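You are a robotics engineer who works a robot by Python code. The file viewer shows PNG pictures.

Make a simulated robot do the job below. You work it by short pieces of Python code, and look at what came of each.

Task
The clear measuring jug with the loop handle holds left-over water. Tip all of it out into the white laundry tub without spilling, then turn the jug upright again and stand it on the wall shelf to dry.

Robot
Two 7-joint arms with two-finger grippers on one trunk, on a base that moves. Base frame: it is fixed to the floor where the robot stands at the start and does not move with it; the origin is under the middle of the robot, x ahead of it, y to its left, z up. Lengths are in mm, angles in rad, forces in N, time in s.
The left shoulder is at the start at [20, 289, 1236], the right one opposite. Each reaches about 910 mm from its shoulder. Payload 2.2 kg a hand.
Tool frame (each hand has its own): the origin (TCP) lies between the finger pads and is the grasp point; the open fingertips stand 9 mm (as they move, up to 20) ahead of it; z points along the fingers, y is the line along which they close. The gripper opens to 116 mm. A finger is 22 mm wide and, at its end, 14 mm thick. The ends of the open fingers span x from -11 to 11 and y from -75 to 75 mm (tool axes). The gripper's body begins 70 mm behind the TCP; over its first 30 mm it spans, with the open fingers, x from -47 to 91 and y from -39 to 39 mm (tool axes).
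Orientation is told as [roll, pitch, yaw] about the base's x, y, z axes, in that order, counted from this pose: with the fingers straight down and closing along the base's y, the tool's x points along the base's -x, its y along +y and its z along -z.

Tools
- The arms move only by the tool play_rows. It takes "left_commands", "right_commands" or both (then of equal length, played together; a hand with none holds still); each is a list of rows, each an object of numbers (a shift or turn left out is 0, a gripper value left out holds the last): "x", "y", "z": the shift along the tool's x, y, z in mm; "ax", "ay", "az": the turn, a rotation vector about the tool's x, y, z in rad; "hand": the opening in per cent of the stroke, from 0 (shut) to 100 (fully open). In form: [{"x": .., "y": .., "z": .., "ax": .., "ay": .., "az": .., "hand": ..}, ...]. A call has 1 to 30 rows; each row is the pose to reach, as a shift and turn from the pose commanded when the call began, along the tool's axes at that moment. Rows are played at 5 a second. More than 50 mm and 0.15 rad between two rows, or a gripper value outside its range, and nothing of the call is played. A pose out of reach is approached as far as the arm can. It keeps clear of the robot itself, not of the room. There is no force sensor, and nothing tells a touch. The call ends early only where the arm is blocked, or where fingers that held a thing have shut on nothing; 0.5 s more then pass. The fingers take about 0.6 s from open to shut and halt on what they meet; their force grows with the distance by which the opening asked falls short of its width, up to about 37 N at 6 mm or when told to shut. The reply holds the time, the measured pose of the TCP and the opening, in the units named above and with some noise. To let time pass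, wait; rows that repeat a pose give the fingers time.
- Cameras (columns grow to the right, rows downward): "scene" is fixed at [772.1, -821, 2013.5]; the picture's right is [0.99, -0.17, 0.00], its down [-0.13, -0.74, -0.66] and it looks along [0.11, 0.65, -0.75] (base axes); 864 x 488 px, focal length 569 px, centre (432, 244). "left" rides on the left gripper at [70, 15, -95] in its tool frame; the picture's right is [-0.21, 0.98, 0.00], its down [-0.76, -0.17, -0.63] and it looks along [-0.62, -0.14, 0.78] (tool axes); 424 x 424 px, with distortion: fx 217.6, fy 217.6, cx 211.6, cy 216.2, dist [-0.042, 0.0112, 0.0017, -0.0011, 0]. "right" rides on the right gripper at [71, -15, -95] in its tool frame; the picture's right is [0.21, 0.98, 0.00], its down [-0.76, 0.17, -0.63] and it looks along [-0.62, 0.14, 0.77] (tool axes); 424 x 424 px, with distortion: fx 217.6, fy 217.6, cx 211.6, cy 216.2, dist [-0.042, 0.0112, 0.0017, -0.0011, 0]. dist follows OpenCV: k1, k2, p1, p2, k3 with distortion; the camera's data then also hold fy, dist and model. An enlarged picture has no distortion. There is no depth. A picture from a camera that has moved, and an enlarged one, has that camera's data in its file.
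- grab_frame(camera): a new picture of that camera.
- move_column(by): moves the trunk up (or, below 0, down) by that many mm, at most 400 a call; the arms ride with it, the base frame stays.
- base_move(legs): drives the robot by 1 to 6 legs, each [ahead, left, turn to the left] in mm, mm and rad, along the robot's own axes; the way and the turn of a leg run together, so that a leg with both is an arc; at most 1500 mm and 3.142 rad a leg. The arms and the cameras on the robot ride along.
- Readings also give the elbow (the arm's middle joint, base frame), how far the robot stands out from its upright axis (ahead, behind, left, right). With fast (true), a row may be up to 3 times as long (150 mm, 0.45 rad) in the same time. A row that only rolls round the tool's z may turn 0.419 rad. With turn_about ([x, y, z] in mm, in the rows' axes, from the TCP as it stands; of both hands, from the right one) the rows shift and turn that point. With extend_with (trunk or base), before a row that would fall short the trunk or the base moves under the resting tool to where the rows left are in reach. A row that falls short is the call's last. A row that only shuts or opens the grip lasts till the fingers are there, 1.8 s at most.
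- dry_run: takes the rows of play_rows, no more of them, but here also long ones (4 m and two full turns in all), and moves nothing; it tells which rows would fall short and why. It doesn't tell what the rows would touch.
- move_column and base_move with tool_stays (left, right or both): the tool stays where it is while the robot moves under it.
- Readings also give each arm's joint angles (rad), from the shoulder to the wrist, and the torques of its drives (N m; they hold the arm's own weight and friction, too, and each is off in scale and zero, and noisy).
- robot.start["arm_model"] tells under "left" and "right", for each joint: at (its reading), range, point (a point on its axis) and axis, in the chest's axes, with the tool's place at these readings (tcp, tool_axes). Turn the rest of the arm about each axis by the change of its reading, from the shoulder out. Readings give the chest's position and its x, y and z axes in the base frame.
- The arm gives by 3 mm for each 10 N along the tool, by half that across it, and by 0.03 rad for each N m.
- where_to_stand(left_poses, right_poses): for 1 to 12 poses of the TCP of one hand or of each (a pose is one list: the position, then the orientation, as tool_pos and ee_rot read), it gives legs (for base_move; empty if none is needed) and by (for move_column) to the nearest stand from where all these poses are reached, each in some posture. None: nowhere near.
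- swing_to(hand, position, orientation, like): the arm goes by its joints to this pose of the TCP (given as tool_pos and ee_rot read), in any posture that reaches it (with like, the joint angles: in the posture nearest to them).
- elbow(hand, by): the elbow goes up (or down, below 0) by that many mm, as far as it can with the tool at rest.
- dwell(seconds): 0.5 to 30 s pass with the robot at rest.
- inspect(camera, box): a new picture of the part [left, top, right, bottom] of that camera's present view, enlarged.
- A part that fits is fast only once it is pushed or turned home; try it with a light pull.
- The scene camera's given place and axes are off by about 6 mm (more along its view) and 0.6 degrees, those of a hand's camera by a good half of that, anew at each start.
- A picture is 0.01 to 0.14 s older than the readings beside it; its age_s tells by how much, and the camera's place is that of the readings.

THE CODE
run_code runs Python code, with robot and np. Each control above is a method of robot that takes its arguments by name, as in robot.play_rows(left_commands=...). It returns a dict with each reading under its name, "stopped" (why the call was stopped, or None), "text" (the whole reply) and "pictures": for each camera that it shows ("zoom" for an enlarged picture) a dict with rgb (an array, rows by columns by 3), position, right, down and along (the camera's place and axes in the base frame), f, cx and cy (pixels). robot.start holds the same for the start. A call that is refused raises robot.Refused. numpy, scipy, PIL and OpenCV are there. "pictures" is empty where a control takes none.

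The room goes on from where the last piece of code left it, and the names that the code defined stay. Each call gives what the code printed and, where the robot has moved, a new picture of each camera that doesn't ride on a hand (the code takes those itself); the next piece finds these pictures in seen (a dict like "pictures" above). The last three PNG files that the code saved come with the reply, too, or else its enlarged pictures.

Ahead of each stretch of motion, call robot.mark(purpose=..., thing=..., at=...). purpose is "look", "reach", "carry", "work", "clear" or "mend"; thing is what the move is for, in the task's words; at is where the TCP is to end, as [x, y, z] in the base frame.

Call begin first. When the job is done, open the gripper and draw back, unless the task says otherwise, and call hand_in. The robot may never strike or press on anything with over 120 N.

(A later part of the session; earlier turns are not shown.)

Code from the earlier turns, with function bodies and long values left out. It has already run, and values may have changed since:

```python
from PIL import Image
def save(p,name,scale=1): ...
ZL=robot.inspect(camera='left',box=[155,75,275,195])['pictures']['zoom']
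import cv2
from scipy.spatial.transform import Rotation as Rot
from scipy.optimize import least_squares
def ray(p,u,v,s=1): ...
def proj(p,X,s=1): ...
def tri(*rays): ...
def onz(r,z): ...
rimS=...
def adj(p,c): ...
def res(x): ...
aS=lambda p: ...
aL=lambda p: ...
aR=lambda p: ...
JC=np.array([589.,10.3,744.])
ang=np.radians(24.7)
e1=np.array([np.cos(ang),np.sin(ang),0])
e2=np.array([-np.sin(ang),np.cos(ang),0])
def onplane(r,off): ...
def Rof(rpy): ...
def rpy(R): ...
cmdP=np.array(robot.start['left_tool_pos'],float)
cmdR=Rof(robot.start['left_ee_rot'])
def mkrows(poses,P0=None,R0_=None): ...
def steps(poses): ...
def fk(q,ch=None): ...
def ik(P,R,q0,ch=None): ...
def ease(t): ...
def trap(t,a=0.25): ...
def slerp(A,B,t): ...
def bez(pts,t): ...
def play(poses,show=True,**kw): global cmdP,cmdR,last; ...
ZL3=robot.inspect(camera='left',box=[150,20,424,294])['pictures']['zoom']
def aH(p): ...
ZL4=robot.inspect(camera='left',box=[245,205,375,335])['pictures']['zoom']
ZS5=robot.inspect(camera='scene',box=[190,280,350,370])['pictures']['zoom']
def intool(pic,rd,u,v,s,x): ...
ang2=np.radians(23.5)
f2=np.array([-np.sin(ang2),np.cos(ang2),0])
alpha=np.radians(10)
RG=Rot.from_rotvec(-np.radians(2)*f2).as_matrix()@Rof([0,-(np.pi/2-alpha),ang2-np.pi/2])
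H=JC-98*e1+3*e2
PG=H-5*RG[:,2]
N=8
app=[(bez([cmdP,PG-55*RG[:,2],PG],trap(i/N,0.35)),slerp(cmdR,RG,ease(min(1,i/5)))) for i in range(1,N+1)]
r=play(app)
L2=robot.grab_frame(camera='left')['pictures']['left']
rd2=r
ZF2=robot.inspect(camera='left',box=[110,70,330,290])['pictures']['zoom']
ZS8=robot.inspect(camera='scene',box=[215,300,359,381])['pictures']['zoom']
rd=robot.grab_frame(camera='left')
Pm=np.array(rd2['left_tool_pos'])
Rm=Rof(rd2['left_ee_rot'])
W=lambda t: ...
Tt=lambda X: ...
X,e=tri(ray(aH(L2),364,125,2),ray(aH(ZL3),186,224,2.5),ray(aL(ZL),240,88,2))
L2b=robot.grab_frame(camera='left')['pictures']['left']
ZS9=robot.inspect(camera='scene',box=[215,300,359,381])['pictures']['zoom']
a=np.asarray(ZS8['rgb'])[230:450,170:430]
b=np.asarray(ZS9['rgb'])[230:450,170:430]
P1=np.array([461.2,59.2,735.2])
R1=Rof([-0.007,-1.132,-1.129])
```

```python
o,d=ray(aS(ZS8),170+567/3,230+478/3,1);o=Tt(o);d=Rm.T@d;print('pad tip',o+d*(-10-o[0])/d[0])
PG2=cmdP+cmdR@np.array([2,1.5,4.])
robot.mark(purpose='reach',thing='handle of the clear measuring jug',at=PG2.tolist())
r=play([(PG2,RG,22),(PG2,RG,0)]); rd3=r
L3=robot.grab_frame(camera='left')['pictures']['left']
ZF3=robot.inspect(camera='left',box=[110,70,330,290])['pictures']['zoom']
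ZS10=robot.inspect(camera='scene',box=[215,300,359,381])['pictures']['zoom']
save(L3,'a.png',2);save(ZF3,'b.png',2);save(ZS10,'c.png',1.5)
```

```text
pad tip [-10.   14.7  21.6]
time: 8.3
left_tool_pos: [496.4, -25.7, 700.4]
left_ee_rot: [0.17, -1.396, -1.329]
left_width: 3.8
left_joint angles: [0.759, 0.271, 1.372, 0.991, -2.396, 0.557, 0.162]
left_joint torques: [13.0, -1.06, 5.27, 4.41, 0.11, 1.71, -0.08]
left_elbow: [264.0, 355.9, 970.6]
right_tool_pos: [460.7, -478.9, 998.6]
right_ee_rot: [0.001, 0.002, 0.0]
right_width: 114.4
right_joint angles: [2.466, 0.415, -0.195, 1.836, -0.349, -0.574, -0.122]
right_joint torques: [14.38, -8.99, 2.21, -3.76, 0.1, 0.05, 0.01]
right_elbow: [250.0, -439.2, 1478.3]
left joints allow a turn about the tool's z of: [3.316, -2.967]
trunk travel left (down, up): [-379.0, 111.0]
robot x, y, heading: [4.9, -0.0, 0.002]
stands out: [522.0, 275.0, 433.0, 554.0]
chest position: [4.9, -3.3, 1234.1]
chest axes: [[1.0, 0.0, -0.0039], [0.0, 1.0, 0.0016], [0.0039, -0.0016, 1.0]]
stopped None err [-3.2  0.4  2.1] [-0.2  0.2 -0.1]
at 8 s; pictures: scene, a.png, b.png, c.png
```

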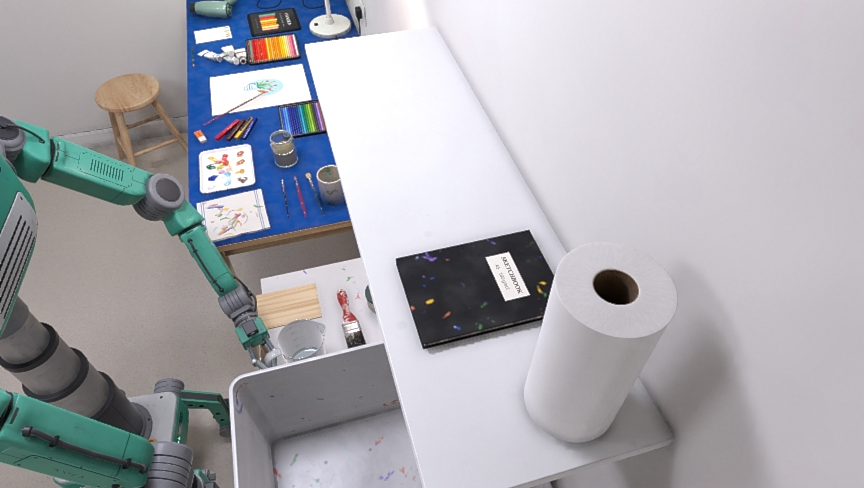

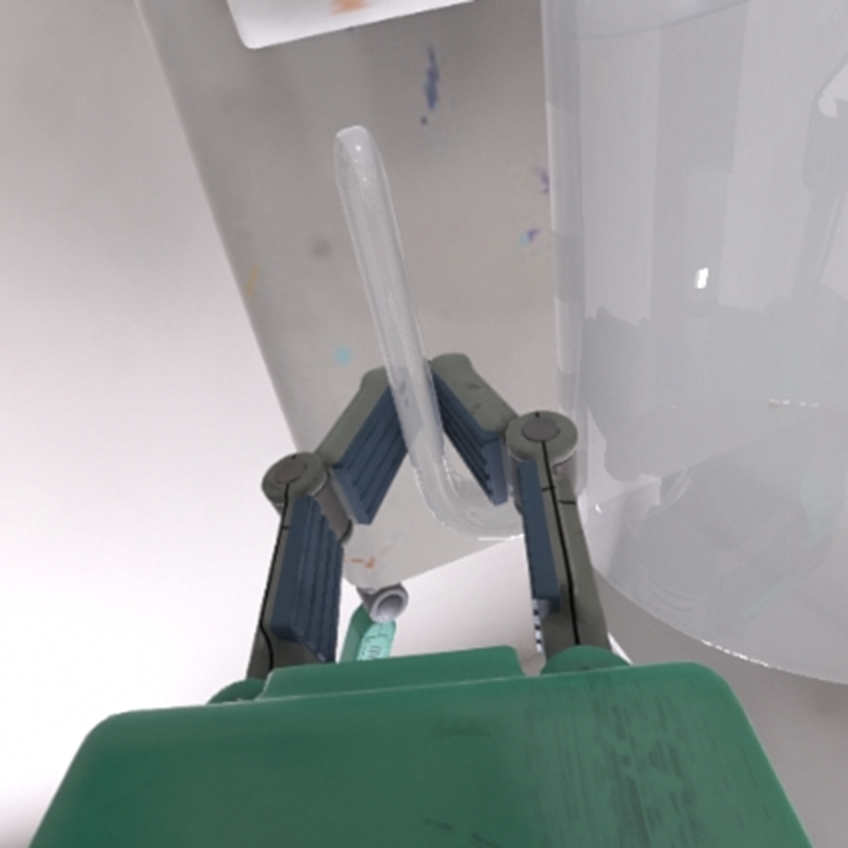

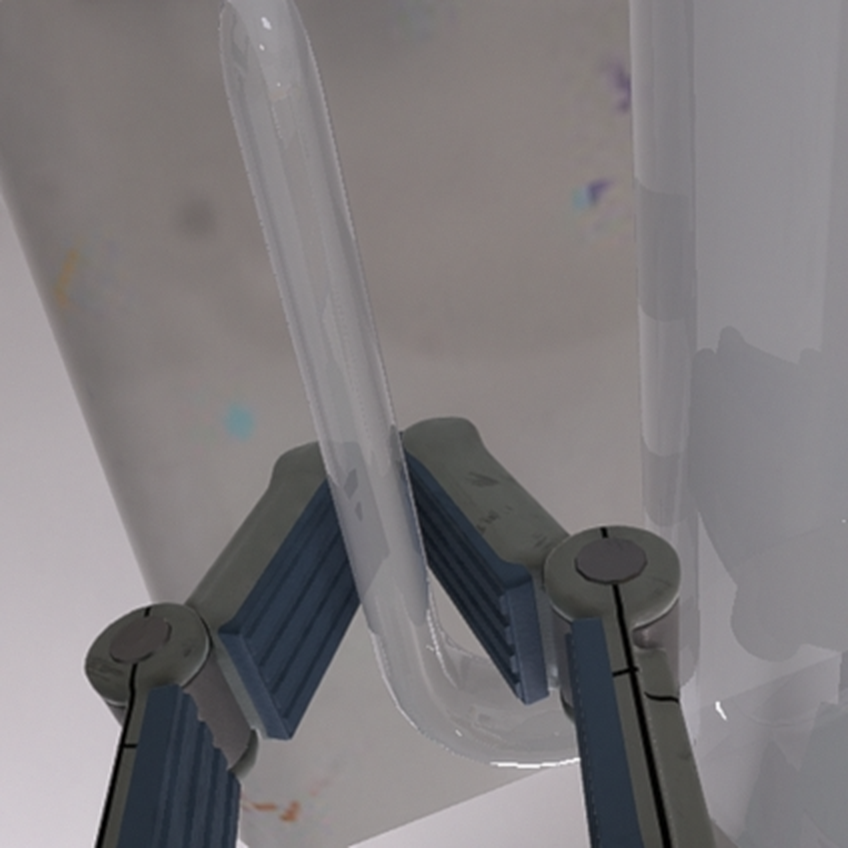

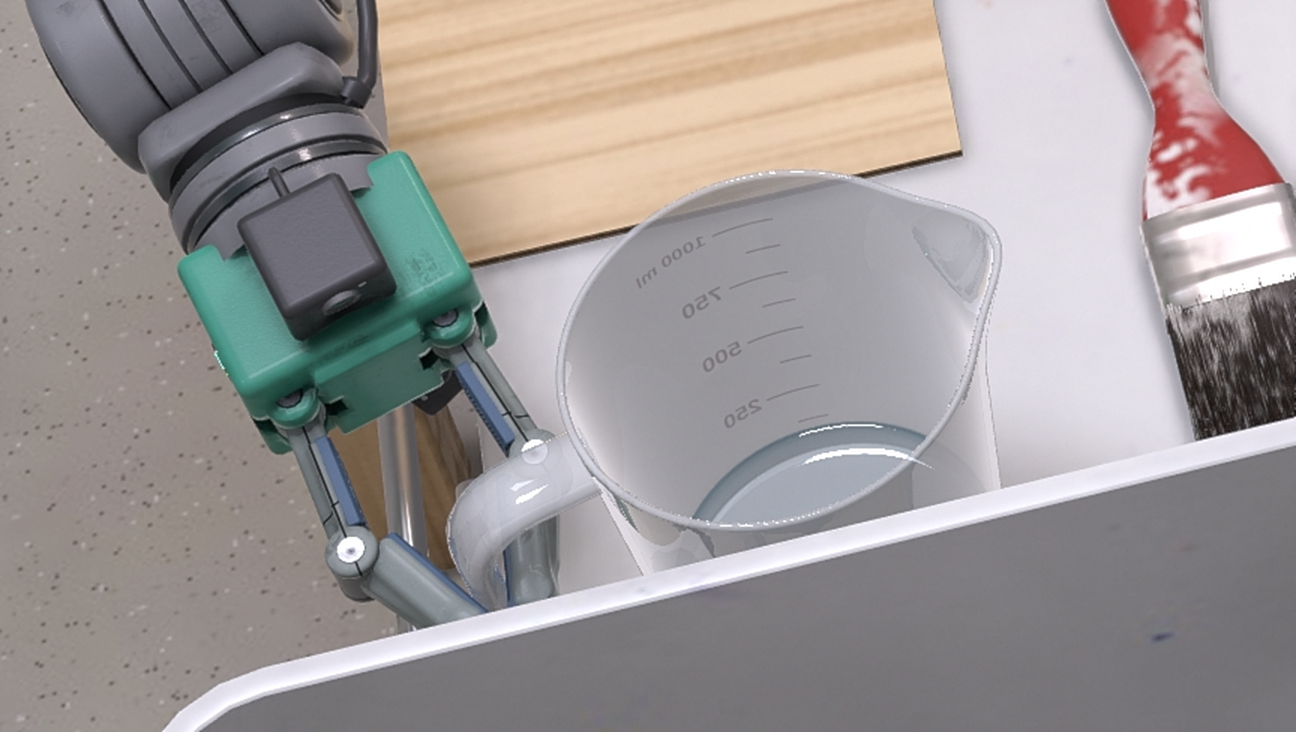

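```python
robot.mark(purpose='carry',thing='clear measuring jug',at=(PG2+[0,0,320]).tolist())
N=5
r=play([(PG2+[0,0,70*ease(i/N)],RG) for i in range(1,N+1)]); rd4=r
L4=robot.grab_frame(camera='left')['pictures']['left']
ZF4=robot.inspect(camera='left',box=[110,70,330,290])['pictures']['zoom']
ZS11=robot.inspect(camera='scene',box=[210,285,354,366])['pictures']['zoom']
save(L4,'a.png',2);save(ZF4,'b.png',2);save(ZS11,'c.png',1.5)
```

```text
time: 9.8
left_tool_pos: [497.2, -25.0, 770.4]
left_ee_rot: [0.186, -1.395, -1.349]
left_width: 3.2
left_joint angles: [0.801, 0.41, 1.475, 1.307, -2.354, 0.354, 0.079]
left_joint torques: [14.86, -0.83, 7.65, 7.3, -0.16, 2.69, -0.38]
left_elbow: [264.4, 406.1, 990.8]
right_tool_pos: [460.8, -478.9, 998.5]
right_ee_rot: [0.001, 0.002, 0.0]
right_width: 114.4
right_joint angles: [2.466, 0.417, -0.195, 1.836, -0.349, -0.574, -0.122]
right_joint torques: [14.86, -8.82, 1.87, -3.68, 0.11, 0.03, -0.03]
right_elbow: [248.6, -441.3, 1474.9]
left joints allow a turn about the tool's z of: [3.316, -3.142]
trunk travel left (down, up): [-379.0, 111.0]
robot x, y, heading: [4.9, -0.0, 0.002]
stands out: [523.0, 275.0, 478.0, 554.0]
chest position: [5.2, -3.1, 1233.7]
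chest axes: [[1.0, 0.0, -0.0042], [0.0, 1.0, 0.0014], [0.0042, -0.0014, 1.0]]
stopped None err [-2.4  1.1  2.1] [-0.1  0.1 -0.3]
at 10 s; pictures: scene, a.png, b.png, c.png
```

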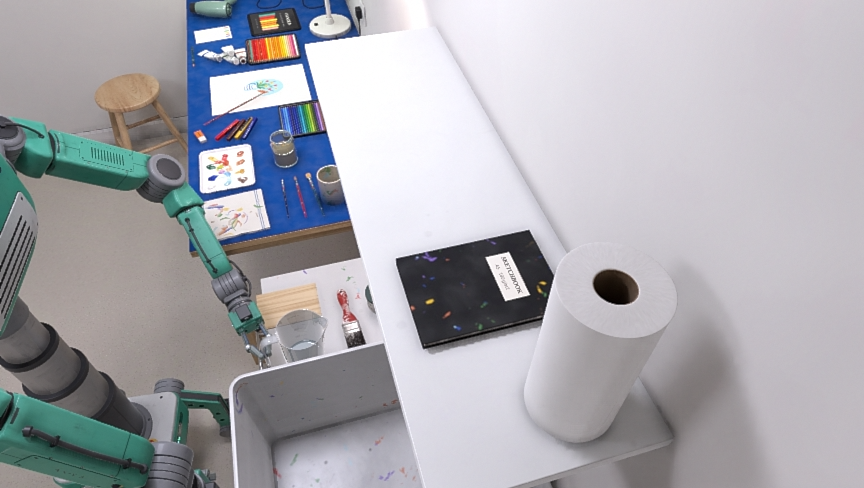

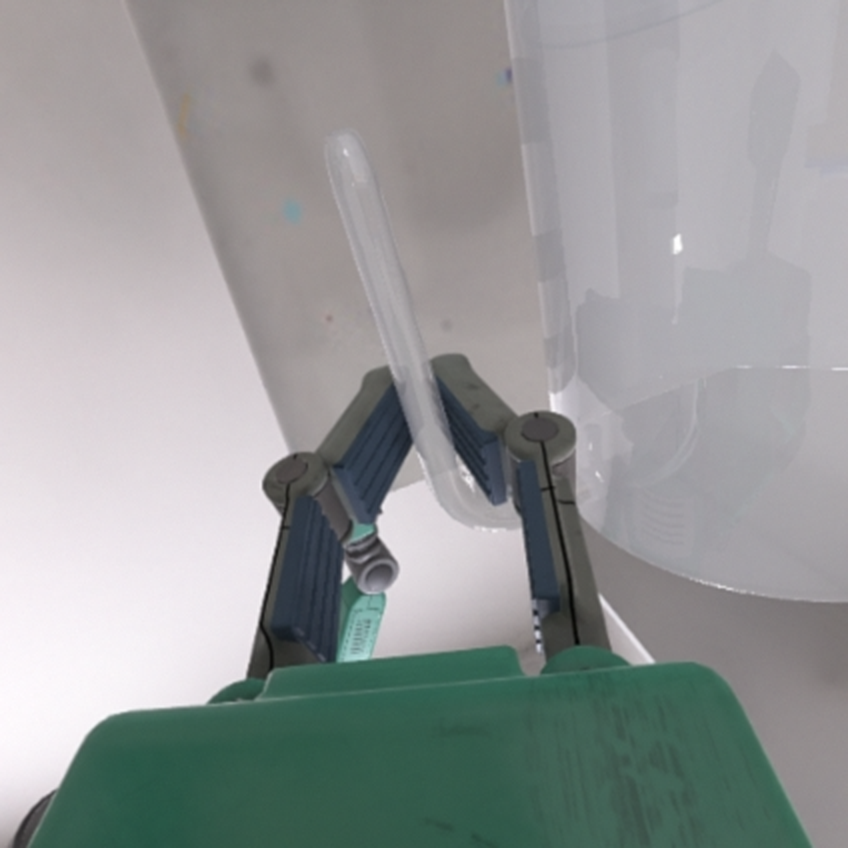

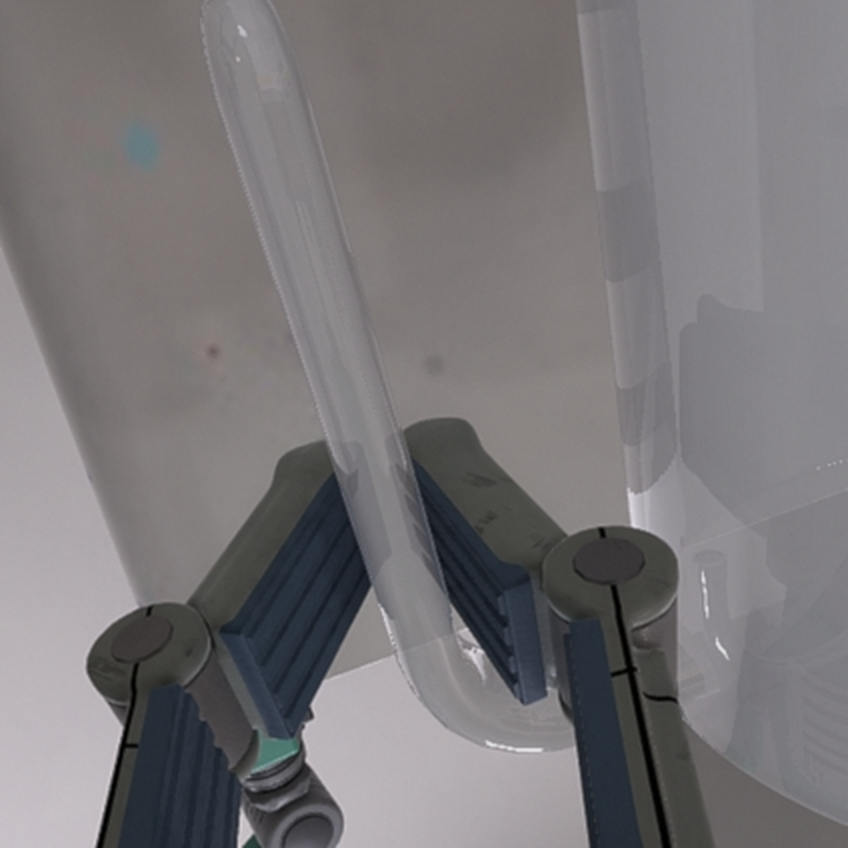

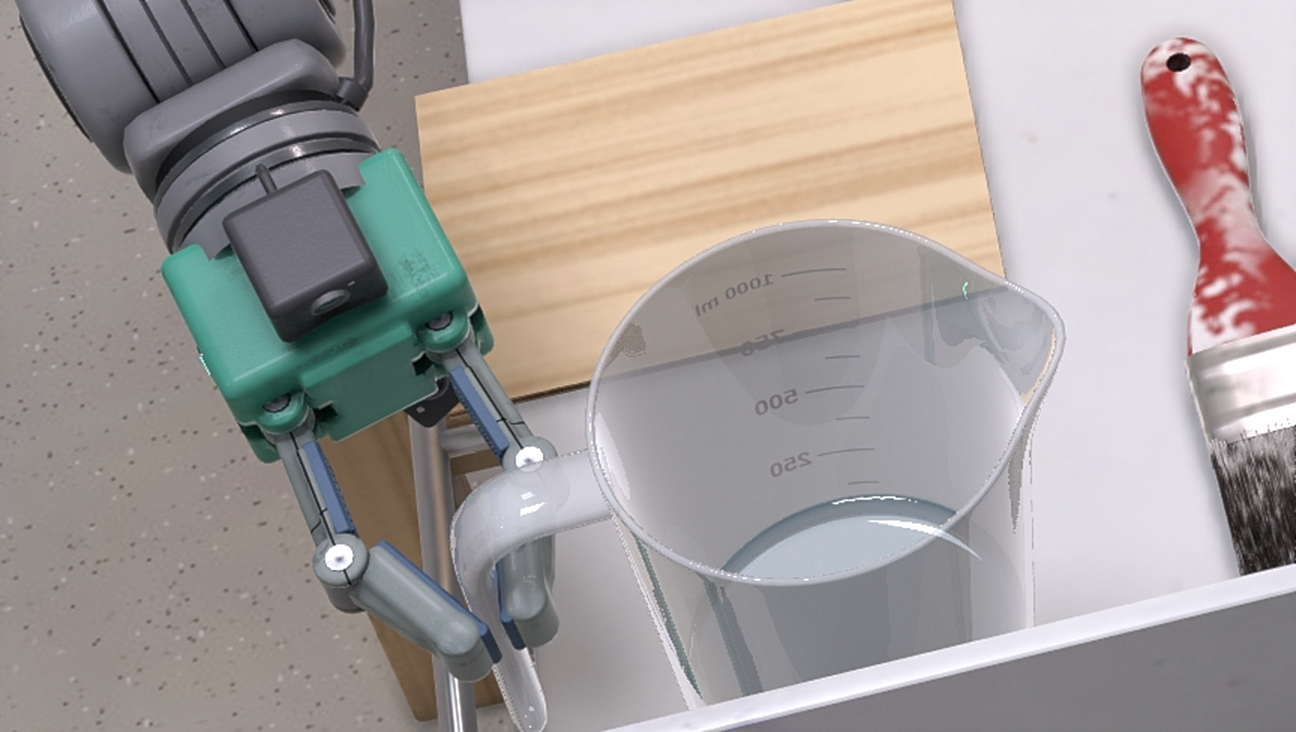

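```python
th=np.radians(np.linspace(30,330,400))
def jugcurves(m):
    r,rb,hx,hy,hz=m
    return dict(rim=np.c_[r*np.cos(th),r*np.sin(th),0*th], rimo=np.c_[(r+1)*np.cos(th),(r+1)*np.sin(th),0*th+0.7],
                base=np.c_[rb*np.cos(th),rb*np.sin(th),0*th-143], spout=np.array([[71.8,0,0.5]]), hend=np.array([[hx,hy,hz]]))
def curve_res(pic,Xw,pts,s):
    out=[]
    for u,v in pts:
        o,d=ray(pic,u,v,s)
        c=np.cross(Xw-o,d)
        if len(Xw)==1: out+=list(c[0]); continue
        n=np.linalg.norm(c,axis=1); i=min(max(n.argmin(),1),len(Xw)-2)
        nn=np.cross(Xw[i+1]-Xw[i-1],d); nn/=np.linalg.norm(nn); out.append((Xw[i]-o)@nn)
    return out
def cone_res(pic,P,R,m,pts,s):
    out=[]
    for u,v in pts:
        o,d=ray(pic,u,v,s); o=R.T@(o-P); d=R.T@d
        t0=-(o[:2]@d[:2])/(d[:2]@d[:2]); t=t0+np.linspace(-30,30,121); X=o+t[:,None]*d
        out.append((np.linalg.norm(X[:,:2],axis=1)-(m[0]+(m[0]-m[1])*X[:,2]/143)).min())
    return out
def jres(P,R,m,data):
    cv=jugcurves(m); out=[]
    for pic,s,kind,pts in data:
        out+= cone_res(pic,P,R,m,pts,s) if kind=='side' else curve_res(pic,P+cv[kind]@R.T,pts,s)
    return np.array(out)
d3=[(aS(ZS10),1.5,'rim',[(u+86,v+2) for u,v in rimS]),(aS(ZS10),1.5,'spout',[(991,224)]),
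    (aH(L3),2,'rimo',[(600,577),(650,615),(700,643),(770,669),(845,683)]),(aH(L3),2,'hend',[(354,142)]),(aH(L3),2,'side',[(541,5),(549,200),(557,400)]),
    (aS(ZS10),1.5,'side',[(641,574),(1000,485)])]
d4=[(aS(ZS11),1.5,'rim',[(590,420),(605,355),(650,295),(720,247),(820,222),(900,232),(610,495),(660,549),(720,573),(800,581),(880,565),(950,524),(1005,462)]),(aS(ZS11),1.5,'spout',[(1055,315)]),(aS(ZS11),1.5,'hend',[(532,717)]),
    (aH(L4),2,'rimo',[(585,522),(630,555),(700,584),(770,598),(845,602)]),(aH(L4),2,'hend',[(344,145)]),(aH(L4),2,'side',[(503,5),(526,200),(549,400)]),
    (aS(ZS11),1.5,'side',[(690,705),(1034,600)])]
def pose(x): return x[:3],Rot.from_euler('xyz',x[3:6]).as_matrix()
x0=np.r_[588,10,744,0,0,ang, 595,-5,805,0,0.05,ang-0.15, 59,50,-95,3,-107]
def rr(x): return np.r_[jres(*pose(x[:6]),x[12:],d3),jres(*pose(x[6:12]),x[12:],d4),x[3:5]/0.005]
g=least_squares(rr,x0,x_scale=np.r_[1,1,1,.01,.01,.01,1,1,1,.01,.01,.01,1,1,1,1,1])
print(np.std(g.fun),g.x[:3],np.degrees(g.x[3:6]),g.x[6:9],np.degrees(g.x[9:12]),g.x[12:])
JM=g.x[12:]
def inhand(P,R,rd):
    Pm=np.array(rd['left_tool_pos']); Rm=Rof(rd['left_ee_rot']); return Rm.T@(P-Pm),Rm.T@R
J3=inhand(*pose(g.x[:6]),rd3); J4=inhand(*pose(g.x[6:12]),rd4)
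for J in (J3,J4): print(J[0],'tcp in jug',-J[1].T@J[0],'pad tip in jug',J[1].T@(np.array([0,0,15.])-J[0]))
print(np.degrees(Rot.from_matrix(J4[1]@J3[1].T).as_rotvec()))
```

```text
0.7222423503386501 [589.4   2.1 756.6] [ 0.2  0.  24.2] [598.4 -13.5 821. ] [ 0.3  3.1 14.5] [  58.7   49.9  -93.5    7.9 -122.2]
[-54.5  98.    2.2] tcp in jug [-96.2  12.7 -56.2] pad tip in jug [-96.4  -2.1 -58.8]
[-51.8  99.2  20.7] tcp in jug [-98.  14. -56.] pad tip in jug [-95.6  -0.6 -58.4]
[ 9.9  0.  -1.5]
at 10 s; pictures: none, as the robot has not moved
```

```python
r=robot.dwell(seconds=1.5); rd5=r
print(r['time'],r['left_width'],r['left_tool_pos'],r['left_joint torques'])
ZF5=robot.inspect(camera='left',box=[110,70,330,290])['pictures']['zoom']
ZS12=robot.inspect(camera='scene',box=[210,285,354,366])['pictures']['zoom']
def ana(a,b,name,s):
    ga=cv2.cvtColor(np.asarray(a['rgb']),cv2.COLOR_RGB2GRAY); gb=cv2.cvtColor(np.asarray(b['rgb']),cv2.COLOR_RGB2GRAY)
    im=np.dstack([ga,gb,gb]).astype(float); m=im.mean(2,keepdims=True); im=np.clip(m+(im-m)*3,0,255)
    save({'rgb':im},name,s)
ana(ZF4,ZF5,'a.png',2); ana(ZS11,ZS12,'b.png',1.5)
ZF6=robot.inspect(camera='left',box=[170,165,250,245])['pictures']['zoom']; save(ZF6,'c.png',2)
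```

```text
11.3 3.2 [497.1, -25.3, 770.1] [14.81, -0.51, 7.82, 7.5, -0.12, 2.64, -0.36]
at 11 s; pictures: scene, a.png, b.png, c.png
```

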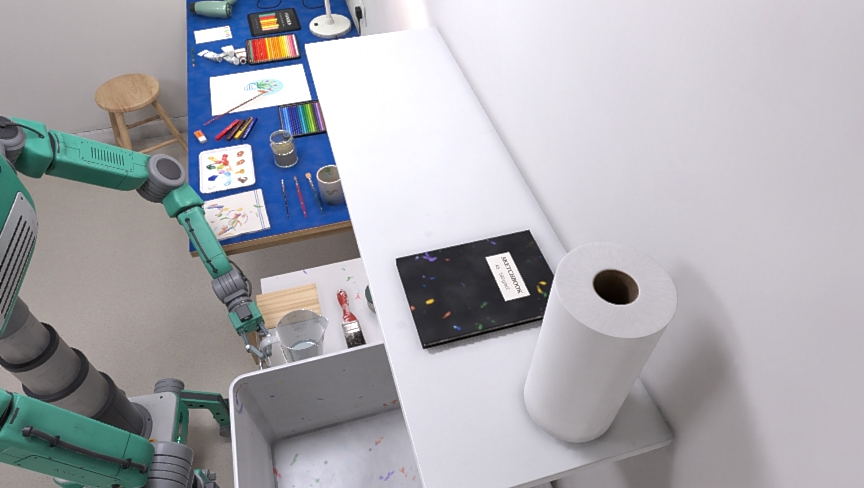

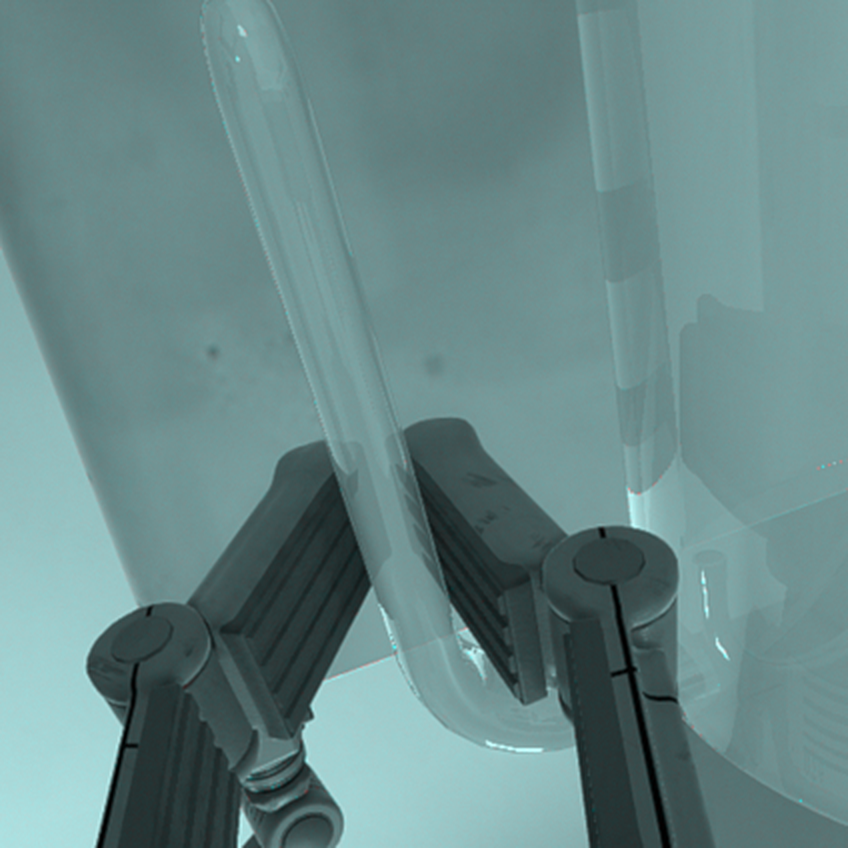

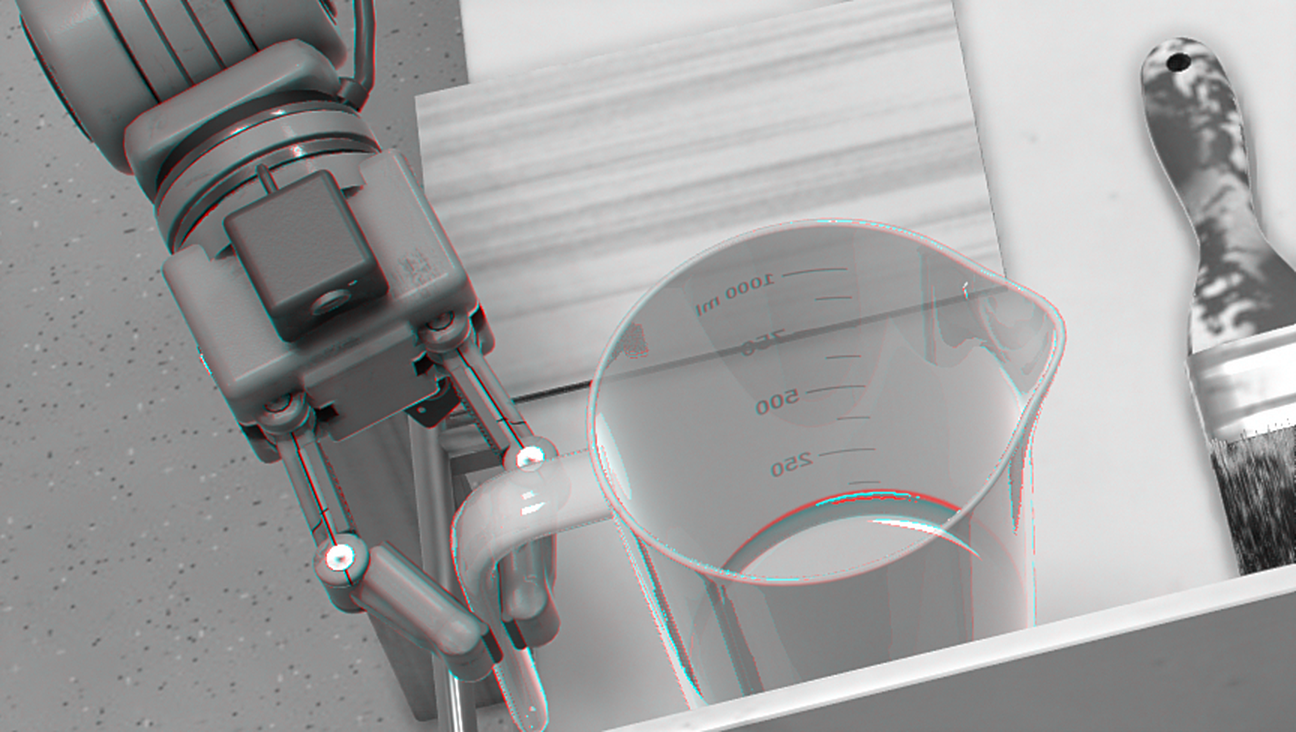

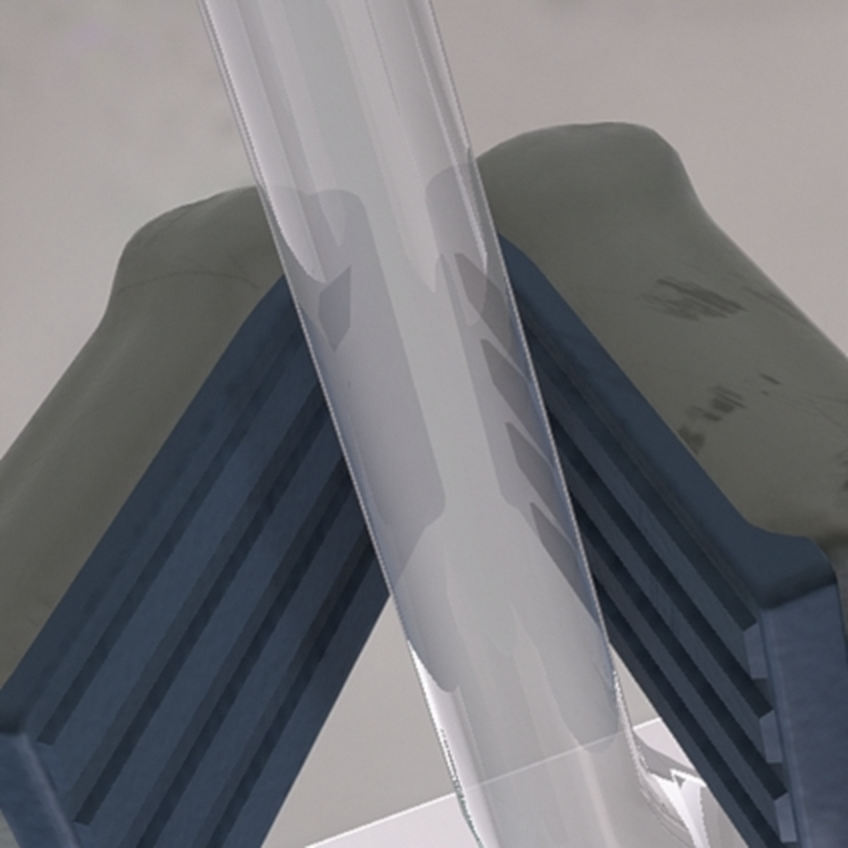

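```python
JP,JR=J4
def toolfor(pt_jug,Xw,psi,theta):
    Rj=Rot.from_euler('ZY',[np.radians(psi),np.radians(theta)]).as_matrix()
    Rt=Rj@JR.T; Pj=np.array(Xw,float)-Rj@np.array(pt_jug,float)
    return Pj-Rt@JP,Rt
nrm=np.array([-0.105,0.9945,0])
def onfp(r):
    o,d=r; return o+d*((np.array([745,-390,0])-o)@nrm)/(d@nrm)
print('tap',[onfp(ray(aH(ZL4),u,v,2)) for u,v in((598,160),(600,400),(530,520),(430,570),(390,562))])
RT=toolfor([0,0,0],[0,0,0],24,2)[1]
PT=np.array([535,-50,1010.])
N=11
lift=[(bez([cmdP,cmdP+[0,0,130],PT],trap(i/N)),slerp(cmdR,RT,trap(i/N))) for i in range(1,N+1)]
print(steps(lift),robot.dry_run(left_commands=mkrows(lift))['text'])
robot.mark(purpose='carry',thing='clear measuring jug',at=PT.tolist())
r=play(lift); rd6=r
L6=robot.grab_frame(camera='left')['pictures']['left']
ZL6=robot.inspect(camera='left',box=[240,130,424,314])['pictures']['zoom']
ZS13=robot.inspect(camera='scene',box=[195,215,375,335])['pictures']['zoom']
save(L6,'a.png',2);save(ZL6,'b.png',2);save(ZS13,'c.png',1.5)
```

```text
tap [array([1020.2, -360.9, 1003.8]), array([1011.6, -361.9, 1143.1]), array([ 961.4, -367.2, 1201.5]), array([ 896.5, -374. , 1210.6]), array([ 872.8, -376.5, 1197.2])]
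(np.float64(30.491970325947015), 0.019513945546430864) every row is in reach
time: 13.8
left_tool_pos: [534.6, -47.8, 1012.5]
left_ee_rot: [0.303, -1.397, -1.302]
left_width: 3.2
left_joint angles: [0.606, 0.36, 2.229, 1.862, -2.496, -0.506, 0.024]
left_joint torques: [14.49, -2.12, 7.19, 12.07, -0.23, 2.61, -0.34]
left_elbow: [232.0, 392.1, 958.9]
right_tool_pos: [460.8, -479.0, 998.4]
right_ee_rot: [0.001, 0.002, 0.0]
right_width: 114.4
right_joint angles: [2.466, 0.415, -0.195, 1.836, -0.349, -0.574, -0.122]
right_joint torques: [14.73, -9.68, 2.42, -3.39, 0.08, 0.07, 0.08]
right_elbow: [249.3, -438.1, 1476.2]
left joints allow a turn about the tool's z of: [3.665, -3.316]
trunk travel left (down, up): [-379.0, 111.0]
robot x, y, heading: [4.9, -0.0, 0.002]
stands out: [556.0, 275.0, 467.0, 554.0]
chest position: [5.2, -3.4, 1233.7]
chest axes: [[1.0, 0.0001, -0.0042], [-0.0001, 1.0, 0.0017], [0.0042, -0.0017, 1.0]]
stopped None err [-0.4  2.2  2.5] [ 0.1 -0.  -0.2]
at 14 s; pictures: scene, a.png, b.png, c.png
```

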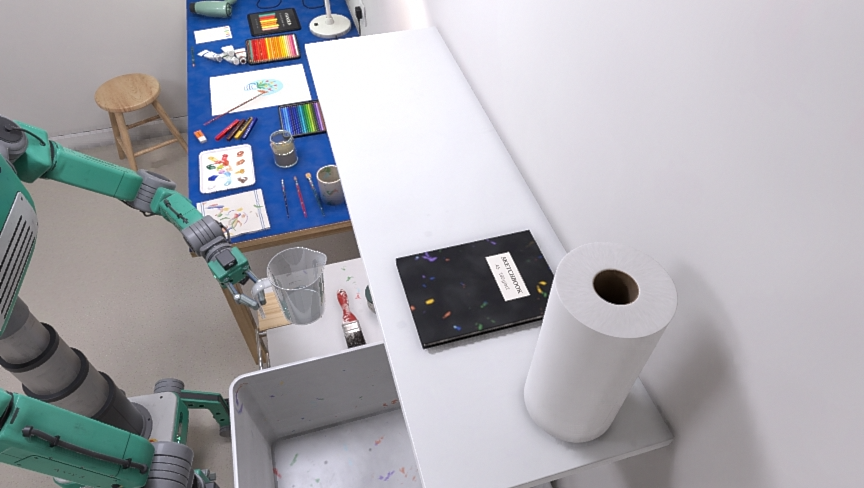

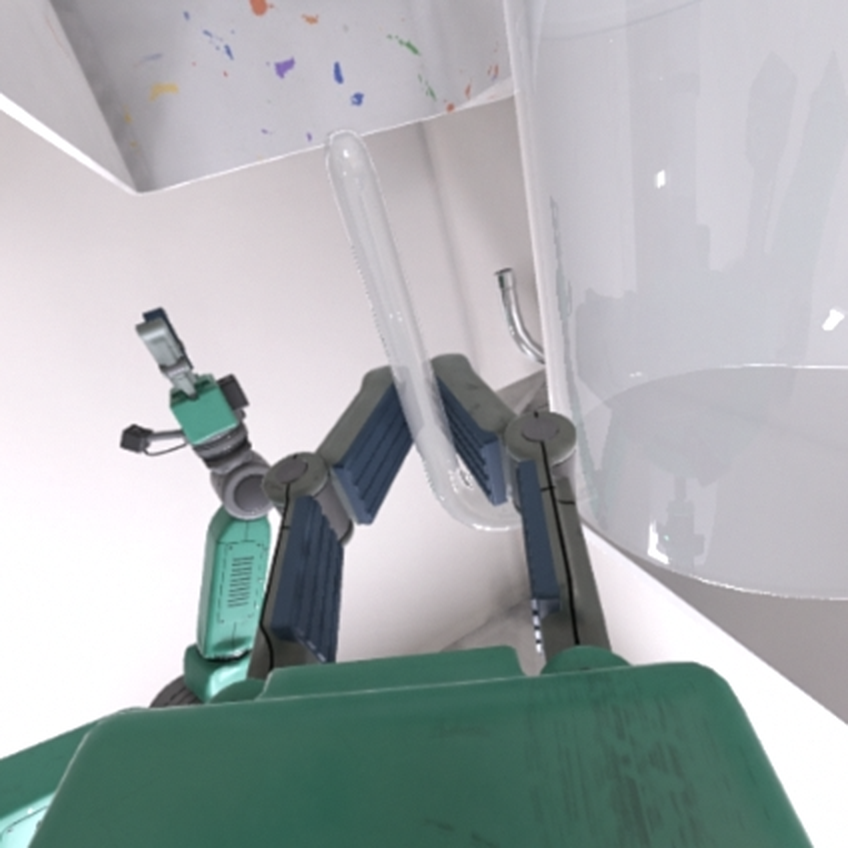

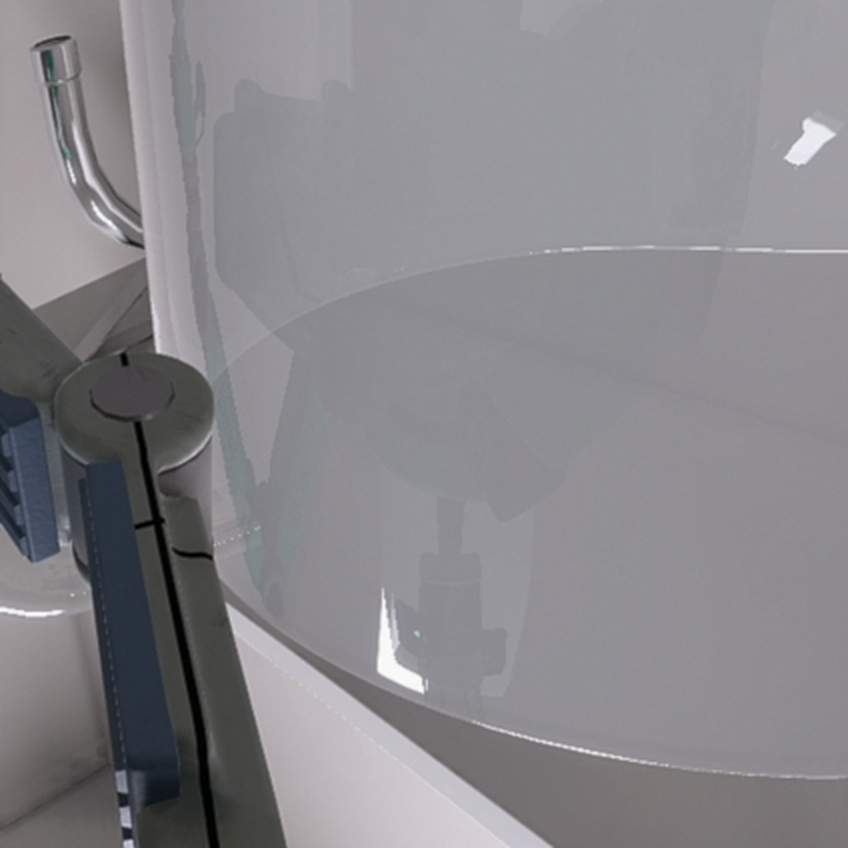

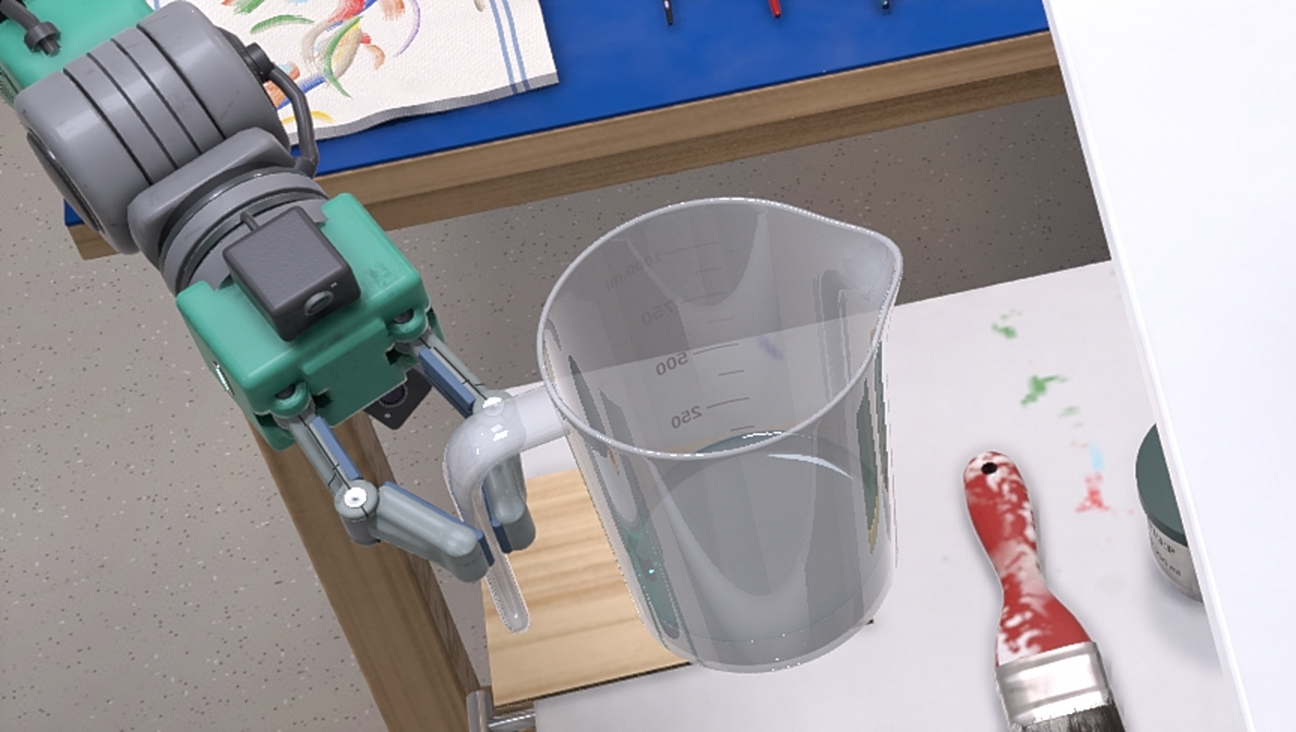

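```python
print('tap outlet',onfp(ray(aH(ZL6),53,42,2)))
d6=[(aS(ZS13),1.5,'rim',[(540,345),(556,285),(605,233),(665,206),(725,199),(555,403),(600,440),(670,455),(750,447),(820,413),(865,365)]),(aS(ZS13),1.5,'spout',[(893,245)]),(aS(ZS13),1.5,'hend',[(516,620)]),
    (aH(L6),2,'rimo',[(585,521),(630,553),(700,581),(770,595),(845,598)]),(aH(L6),2,'hend',[(344,146)]),(aH(L6),2,'side',[(503,5),(526,200),(549,400)]),
    (aS(ZS13),1.5,'side',[(634,600),(896,540)])]
def fitjug(data,P,R):
    x=np.r_[P,0,0,0]
    g=least_squares(lambda x:jres(x[:3],Rot.from_rotvec(x[3:]).as_matrix()@R,JM,data),x,x_scale=[1,1,1,.01,.01,.01])
    return g.x[:3],Rot.from_rotvec(g.x[3:]).as_matrix()@R,np.std(g.fun)
def jugnow(rd):
    Pm=np.array(rd['left_tool_pos']); Rm=Rof(rd['left_ee_rot']); return Pm+Rm@JP,Rm@JR
P6,R6,s=fitjug(d6,*jugnow(rd6)); print(P6,Rot.from_matrix(R6).as_euler('xyz',degrees=True),s,jugnow(rd6)[0])
for h in (145,150,155,160):
    B=P6+np.c_[49.3*np.cos(th),49.3*np.sin(th),0*th-h]@R6.T
    print(h,np.round(curve_res(aS(ZS13),B,[(660,641),(700,665),(760,671),(820,655),(870,620)],1.5),1),B[:,2].min().round())
robot.mark(purpose='carry',thing='clear measuring jug',at=(cmdP+[40,-150,0]).tolist())
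r=robot.base_move(legs=[[40,-150,0]]); rd7=r; print(r['text'])
L7=robot.grab_frame(camera='left')['pictures']['left']; save(L7,'a.png',2)
R7=robot.grab_frame(camera='right')['pictures']['right']; save(R7,'b.png',2)
```

```text
tap outlet [ 826.7 -381.4 1066.3]
[ 629.   -21.7 1064.8] [ 0.6  1.6 23. ] 0.9492086931002598 [ 631.6  -20.3 1065.2]
145 [0.7 0.8 0.2 0.1 0.7] 918.0
150 [-0.7 -1.5 -2.5 -2.7 -1.6] 913.0
155 [-1.9 -3.7 -5.3 -5.5 -3.7] 908.0
160 [-2.9 -5.8 -8.1 -8.2 -5.8] 903.0
time: 15.8
left_tool_pos: [572.4, -202.0, 1013.5]
left_ee_rot: [0.306, -1.395, -1.309]
left_width: 3.2
left_joint angles: [0.606, 0.356, 2.227, 1.861, -2.498, -0.506, 0.024]
left_joint torques: [13.91, -0.74, 7.77, 11.8, -0.29, 2.74, -0.41]
left_elbow: [275.1, 243.4, 958.3]
right_tool_pos: [499.6, -631.9, 997.8]
right_ee_rot: [0.005, 0.004, -0.001]
right_width: 114.4
right_joint angles: [2.466, 0.419, -0.197, 1.834, -0.351, -0.576, -0.124]
right_joint torques: [14.74, -10.09, 2.67, -3.21, 0.21, 0.18, 0.06]
right_elbow: [292.3, -594.3, 1472.6]
trunk travel left (down, up): [-379.0, 111.0]
robot x, y, heading: [40.4, -149.0, -0.003]
stands out: [555.0, 299.0, 465.0, 556.0]
chest position: [44.3, -154.2, 1234.0]
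chest axes: [[1.0, -0.0004, -0.0042], [0.0004, 1.0, 0.0031], [0.0042, -0.0031, 1.0]]
at 16 s; pictures: scene, a.png, b.png
```

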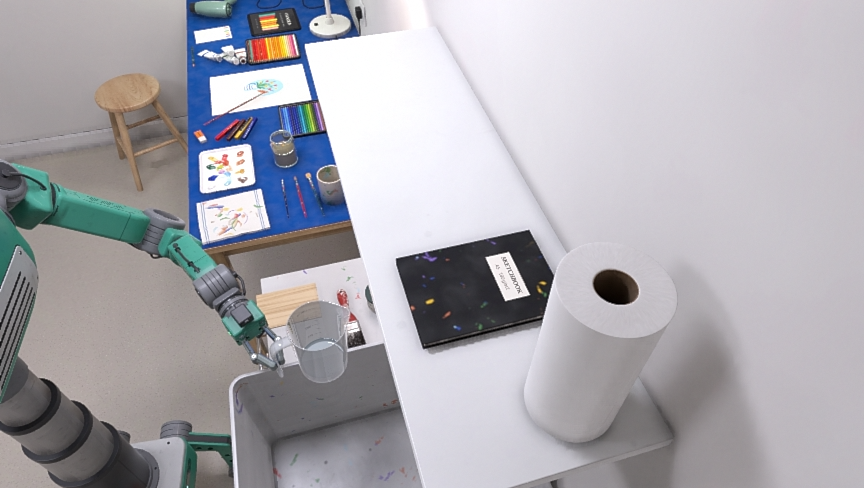

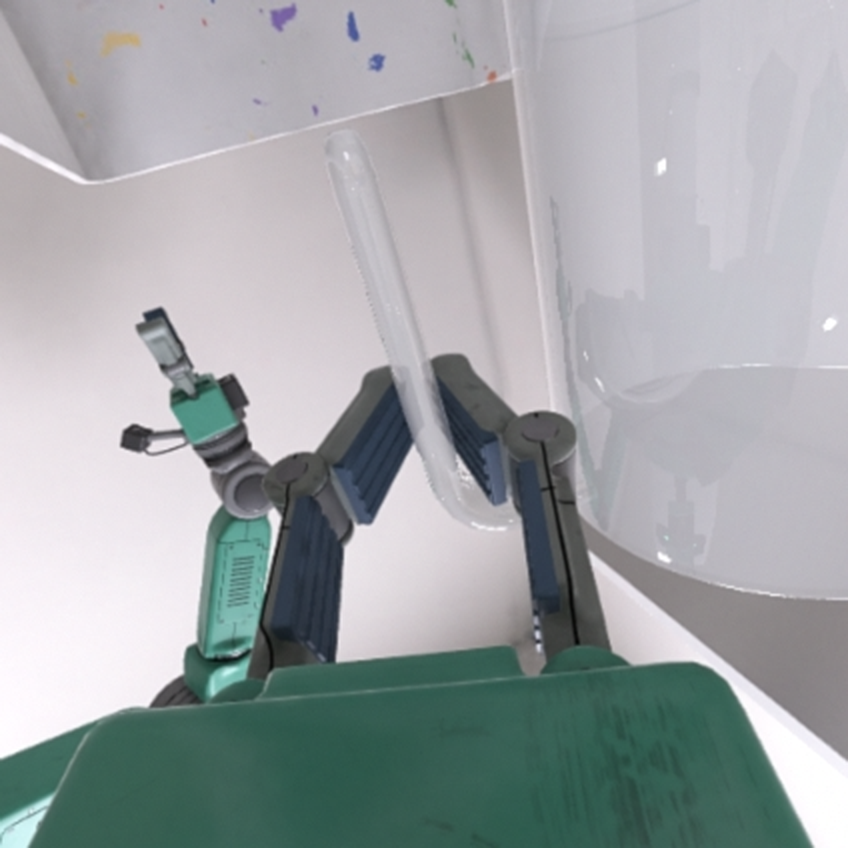

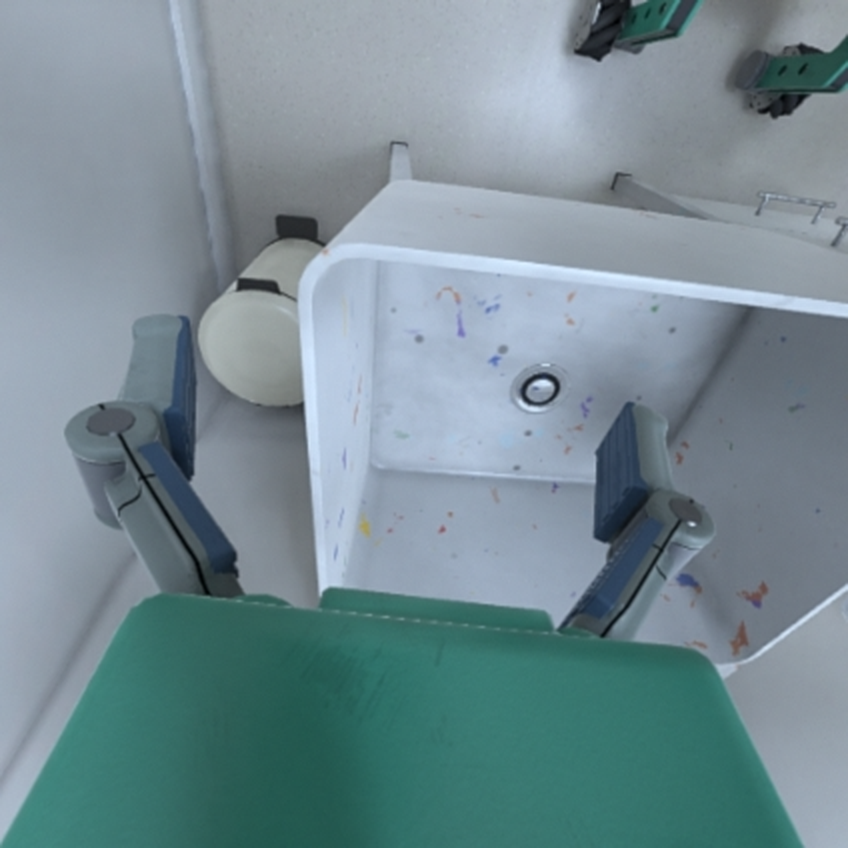

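```python
cmdP=np.array(rd7['left_tool_pos'],float); cmdR=Rof(rd7['left_ee_rot']); CH2=np.array(rd7['chest position'])
from scipy.interpolate import PchipInterpolator as PC
LIP=[71.8,0,0]
Pj,Rj=jugnow(rd7); eu=Rot.from_matrix(Rj).as_euler('xyz',degrees=True); print(eu,Pj+Rj@LIP)
kf={10:(50,36,[715,-310,890]),21:(88,38,[695,-322,838]),30:(120,38,[672,-328,832])}
ks=[0,10,21,30]
thf=PC([-1,0,2,10,21,29,30],[eu[1],eu[1],8,50,88,118,120]); psf=PC([-1]+ks,[eu[2],eu[2],36,38,38])
tcps=[cmdP,cmdP]+[toolfor(LIP,kf[k][2],kf[k][1],kf[k][0])[0] for k in ks[1:]]
pf=PC([-1]+ks,np.array(tcps))
pour=[(pf(i),toolfor(LIP,[0,0,0],float(psf(i)),float(thf(i)))[1]) for i in range(1,31)]
print(steps(pour))
cs=np.array([[447,-144],[925,-100],[980,-632],[503,-682],[447,-144]],float)
rimpts=np.vstack([np.c_[np.linspace(a,b,100),np.full(100,866)] for a,b in zip(cs,cs[1:])])
t2=np.radians(np.arange(0,360,15))
jpts=np.vstack([np.c_[(59-9*k)*np.cos(t2),(59-9*k)*np.sin(t2),0*t2-150*k] for k in np.linspace(0,1,6)]+[[LIP,[-100,0,-10],[-97,0,-125]]])
hpts=np.array([[x,y,z] for x in(-47,91) for y in(-39,39) for z in(-70,-120)]+[[0,0,20]])
from scipy.spatial.distance import cdist
q=np.array(rd7['left_joint angles'])
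for i,(P,R) in enumerate(pour):
    Jw=P+R@JP+jpts@(R@JR).T; Hw=P+hpts@R.T
    q,e=ik(P,R,q,CH2); pts=fk(q,CH2)[2]; fa=np.linspace(pts[3],pts[5],10)
    if i%2: print(i+1,float(thf(i+1).round()),'tcp',P,'lip',P+R@JP+R@JR@LIP,'clr',cdist(Jw,rimpts).min().round(),cdist(Hw,rimpts).min().round(),cdist(fa,rimpts).min().round(),cdist(np.vstack([Jw,Hw]),[[827,-381,1066],[500,-560,995]]).min(0).round(),np.round(q,2).tolist())
print(robot.dry_run(left_commands=mkrows(pour))['text'])
```

```text
[ 0.2  1.9 23.6] [ 735.3 -146.3 1063.9]
(np.float64(27.91068580007222), 0.10697047047254084)
2 8.0 tcp [ 573.  -221.4 1010.4] lip [ 738.6 -160.3 1042.3] clr 42.0 66.0 204.0 [186. 333.] [0.59, 0.28, 2.25, 1.81, -2.51, -0.55, 0.09]
4 17.0 tcp [ 574.6 -267.5 1003.1] lip [ 739.5 -196.9 1006.7] clr 74.0 66.0 182.0 [160. 285.] [0.55, 0.11, 2.29, 1.72, -2.6, -0.61, 0.2]
6 28.0 tcp [ 577.1 -322.6  994.4] lip [ 735.  -243.4  962.7] clr 111.0 72.0 158.0 [144. 225.] [0.5, -0.08, 2.35, 1.59, -2.71, -0.64, 0.32]
8 40.0 tcp [ 580.2 -368.7  987.1] lip [ 725.3 -286.7  920.7] clr 89.0 58.0 149.0 [152. 175.] [0.47, -0.25, 2.4, 1.45, -2.77, -0.63, 0.42]
10 50.0 tcp [ 583.7 -388.1  984.1] lip [ 715. -310.  890.] clr 73.0 56.0 148.0 [165. 150.] [0.46, -0.32, 2.46, 1.37, -2.75, -0.61, 0.49]
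12 58.0 tcp [ 589.3 -386.   985.9] lip [ 708.2 -315.1  871.9] clr 67.0 61.0 147.0 [171. 146.] [0.47, -0.34, 2.5, 1.36, -2.68, -0.63, 0.53]
14 65.0 tcp [ 597.8 -380.5  990.4] lip [ 704.2 -317.6  860.3] clr 66.0 71.0 146.0 [170. 147.] [0.48, -0.35, 2.54, 1.34, -2.61, -0.65, 0.57]
16 71.0 tcp [ 608.5 -372.6  996. ] lip [ 702.  -318.5  852.8] clr 69.0 85.0 147.0 [166. 153.] [0.5, -0.34, 2.57, 1.33, -2.54, -0.66, 0.63]
18 78.0 tcp [ 620.2 -363.4 1001.4] lip [ 700.3 -318.9  847.2] clr 73.0 99.0 149.0 [162. 157.] [0.54, -0.31, 2.57, 1.31, -2.45, -0.65, 0.71]
20 84.0 tcp [ 632.  -353.7 1005. ] lip [ 697.4 -320.4  841.4] clr 76.0 113.0 153.0 [160. 158.] [0.58, -0.28, 2.57, 1.28, -2.35, -0.64, 0.77]
22 92.0 tcp [ 643.1 -344.4 1006. ] lip [ 691.7 -324.2  834.5] clr 78.0 126.0 155.0 [161. 161.] [0.61, -0.25, 2.57, 1.25, -2.23, -0.63, 0.82]
24 100.0 tcp [ 654.6 -333.7 1006.5] lip [ 683.4 -329.   829.5] clr 81.0 136.0 157.0 [157. 164.] [0.64, -0.22, 2.57, 1.21, -2.09, -0.61, 0.87]
26 108.0 tcp [ 666.6 -321.7 1006.8] lip [ 675.3 -332.7  828. ] clr 89.0 124.0 157.0 [157. 168.] [0.67, -0.19, 2.57, 1.16, -1.95, -0.6, 0.9]
28 115.0 tcp [ 679.1 -308.6 1007. ] lip [ 670.6 -333.   829.5] clr 100.0 114.0 156.0 [157. 172.] [0.7, -0.16, 2.57, 1.12, -1.81, -0.6, 0.91]
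30 120.0 tcp [ 692.1 -294.6 1007.1] lip [ 672. -328.  832.] clr 114.0 105.0 156.0 [156. 181.] [0.73, -0.14, 2.57, 1.07, -1.69, -0.6, 0.9]
every row is in reach
at 16 s; pictures: scene
```

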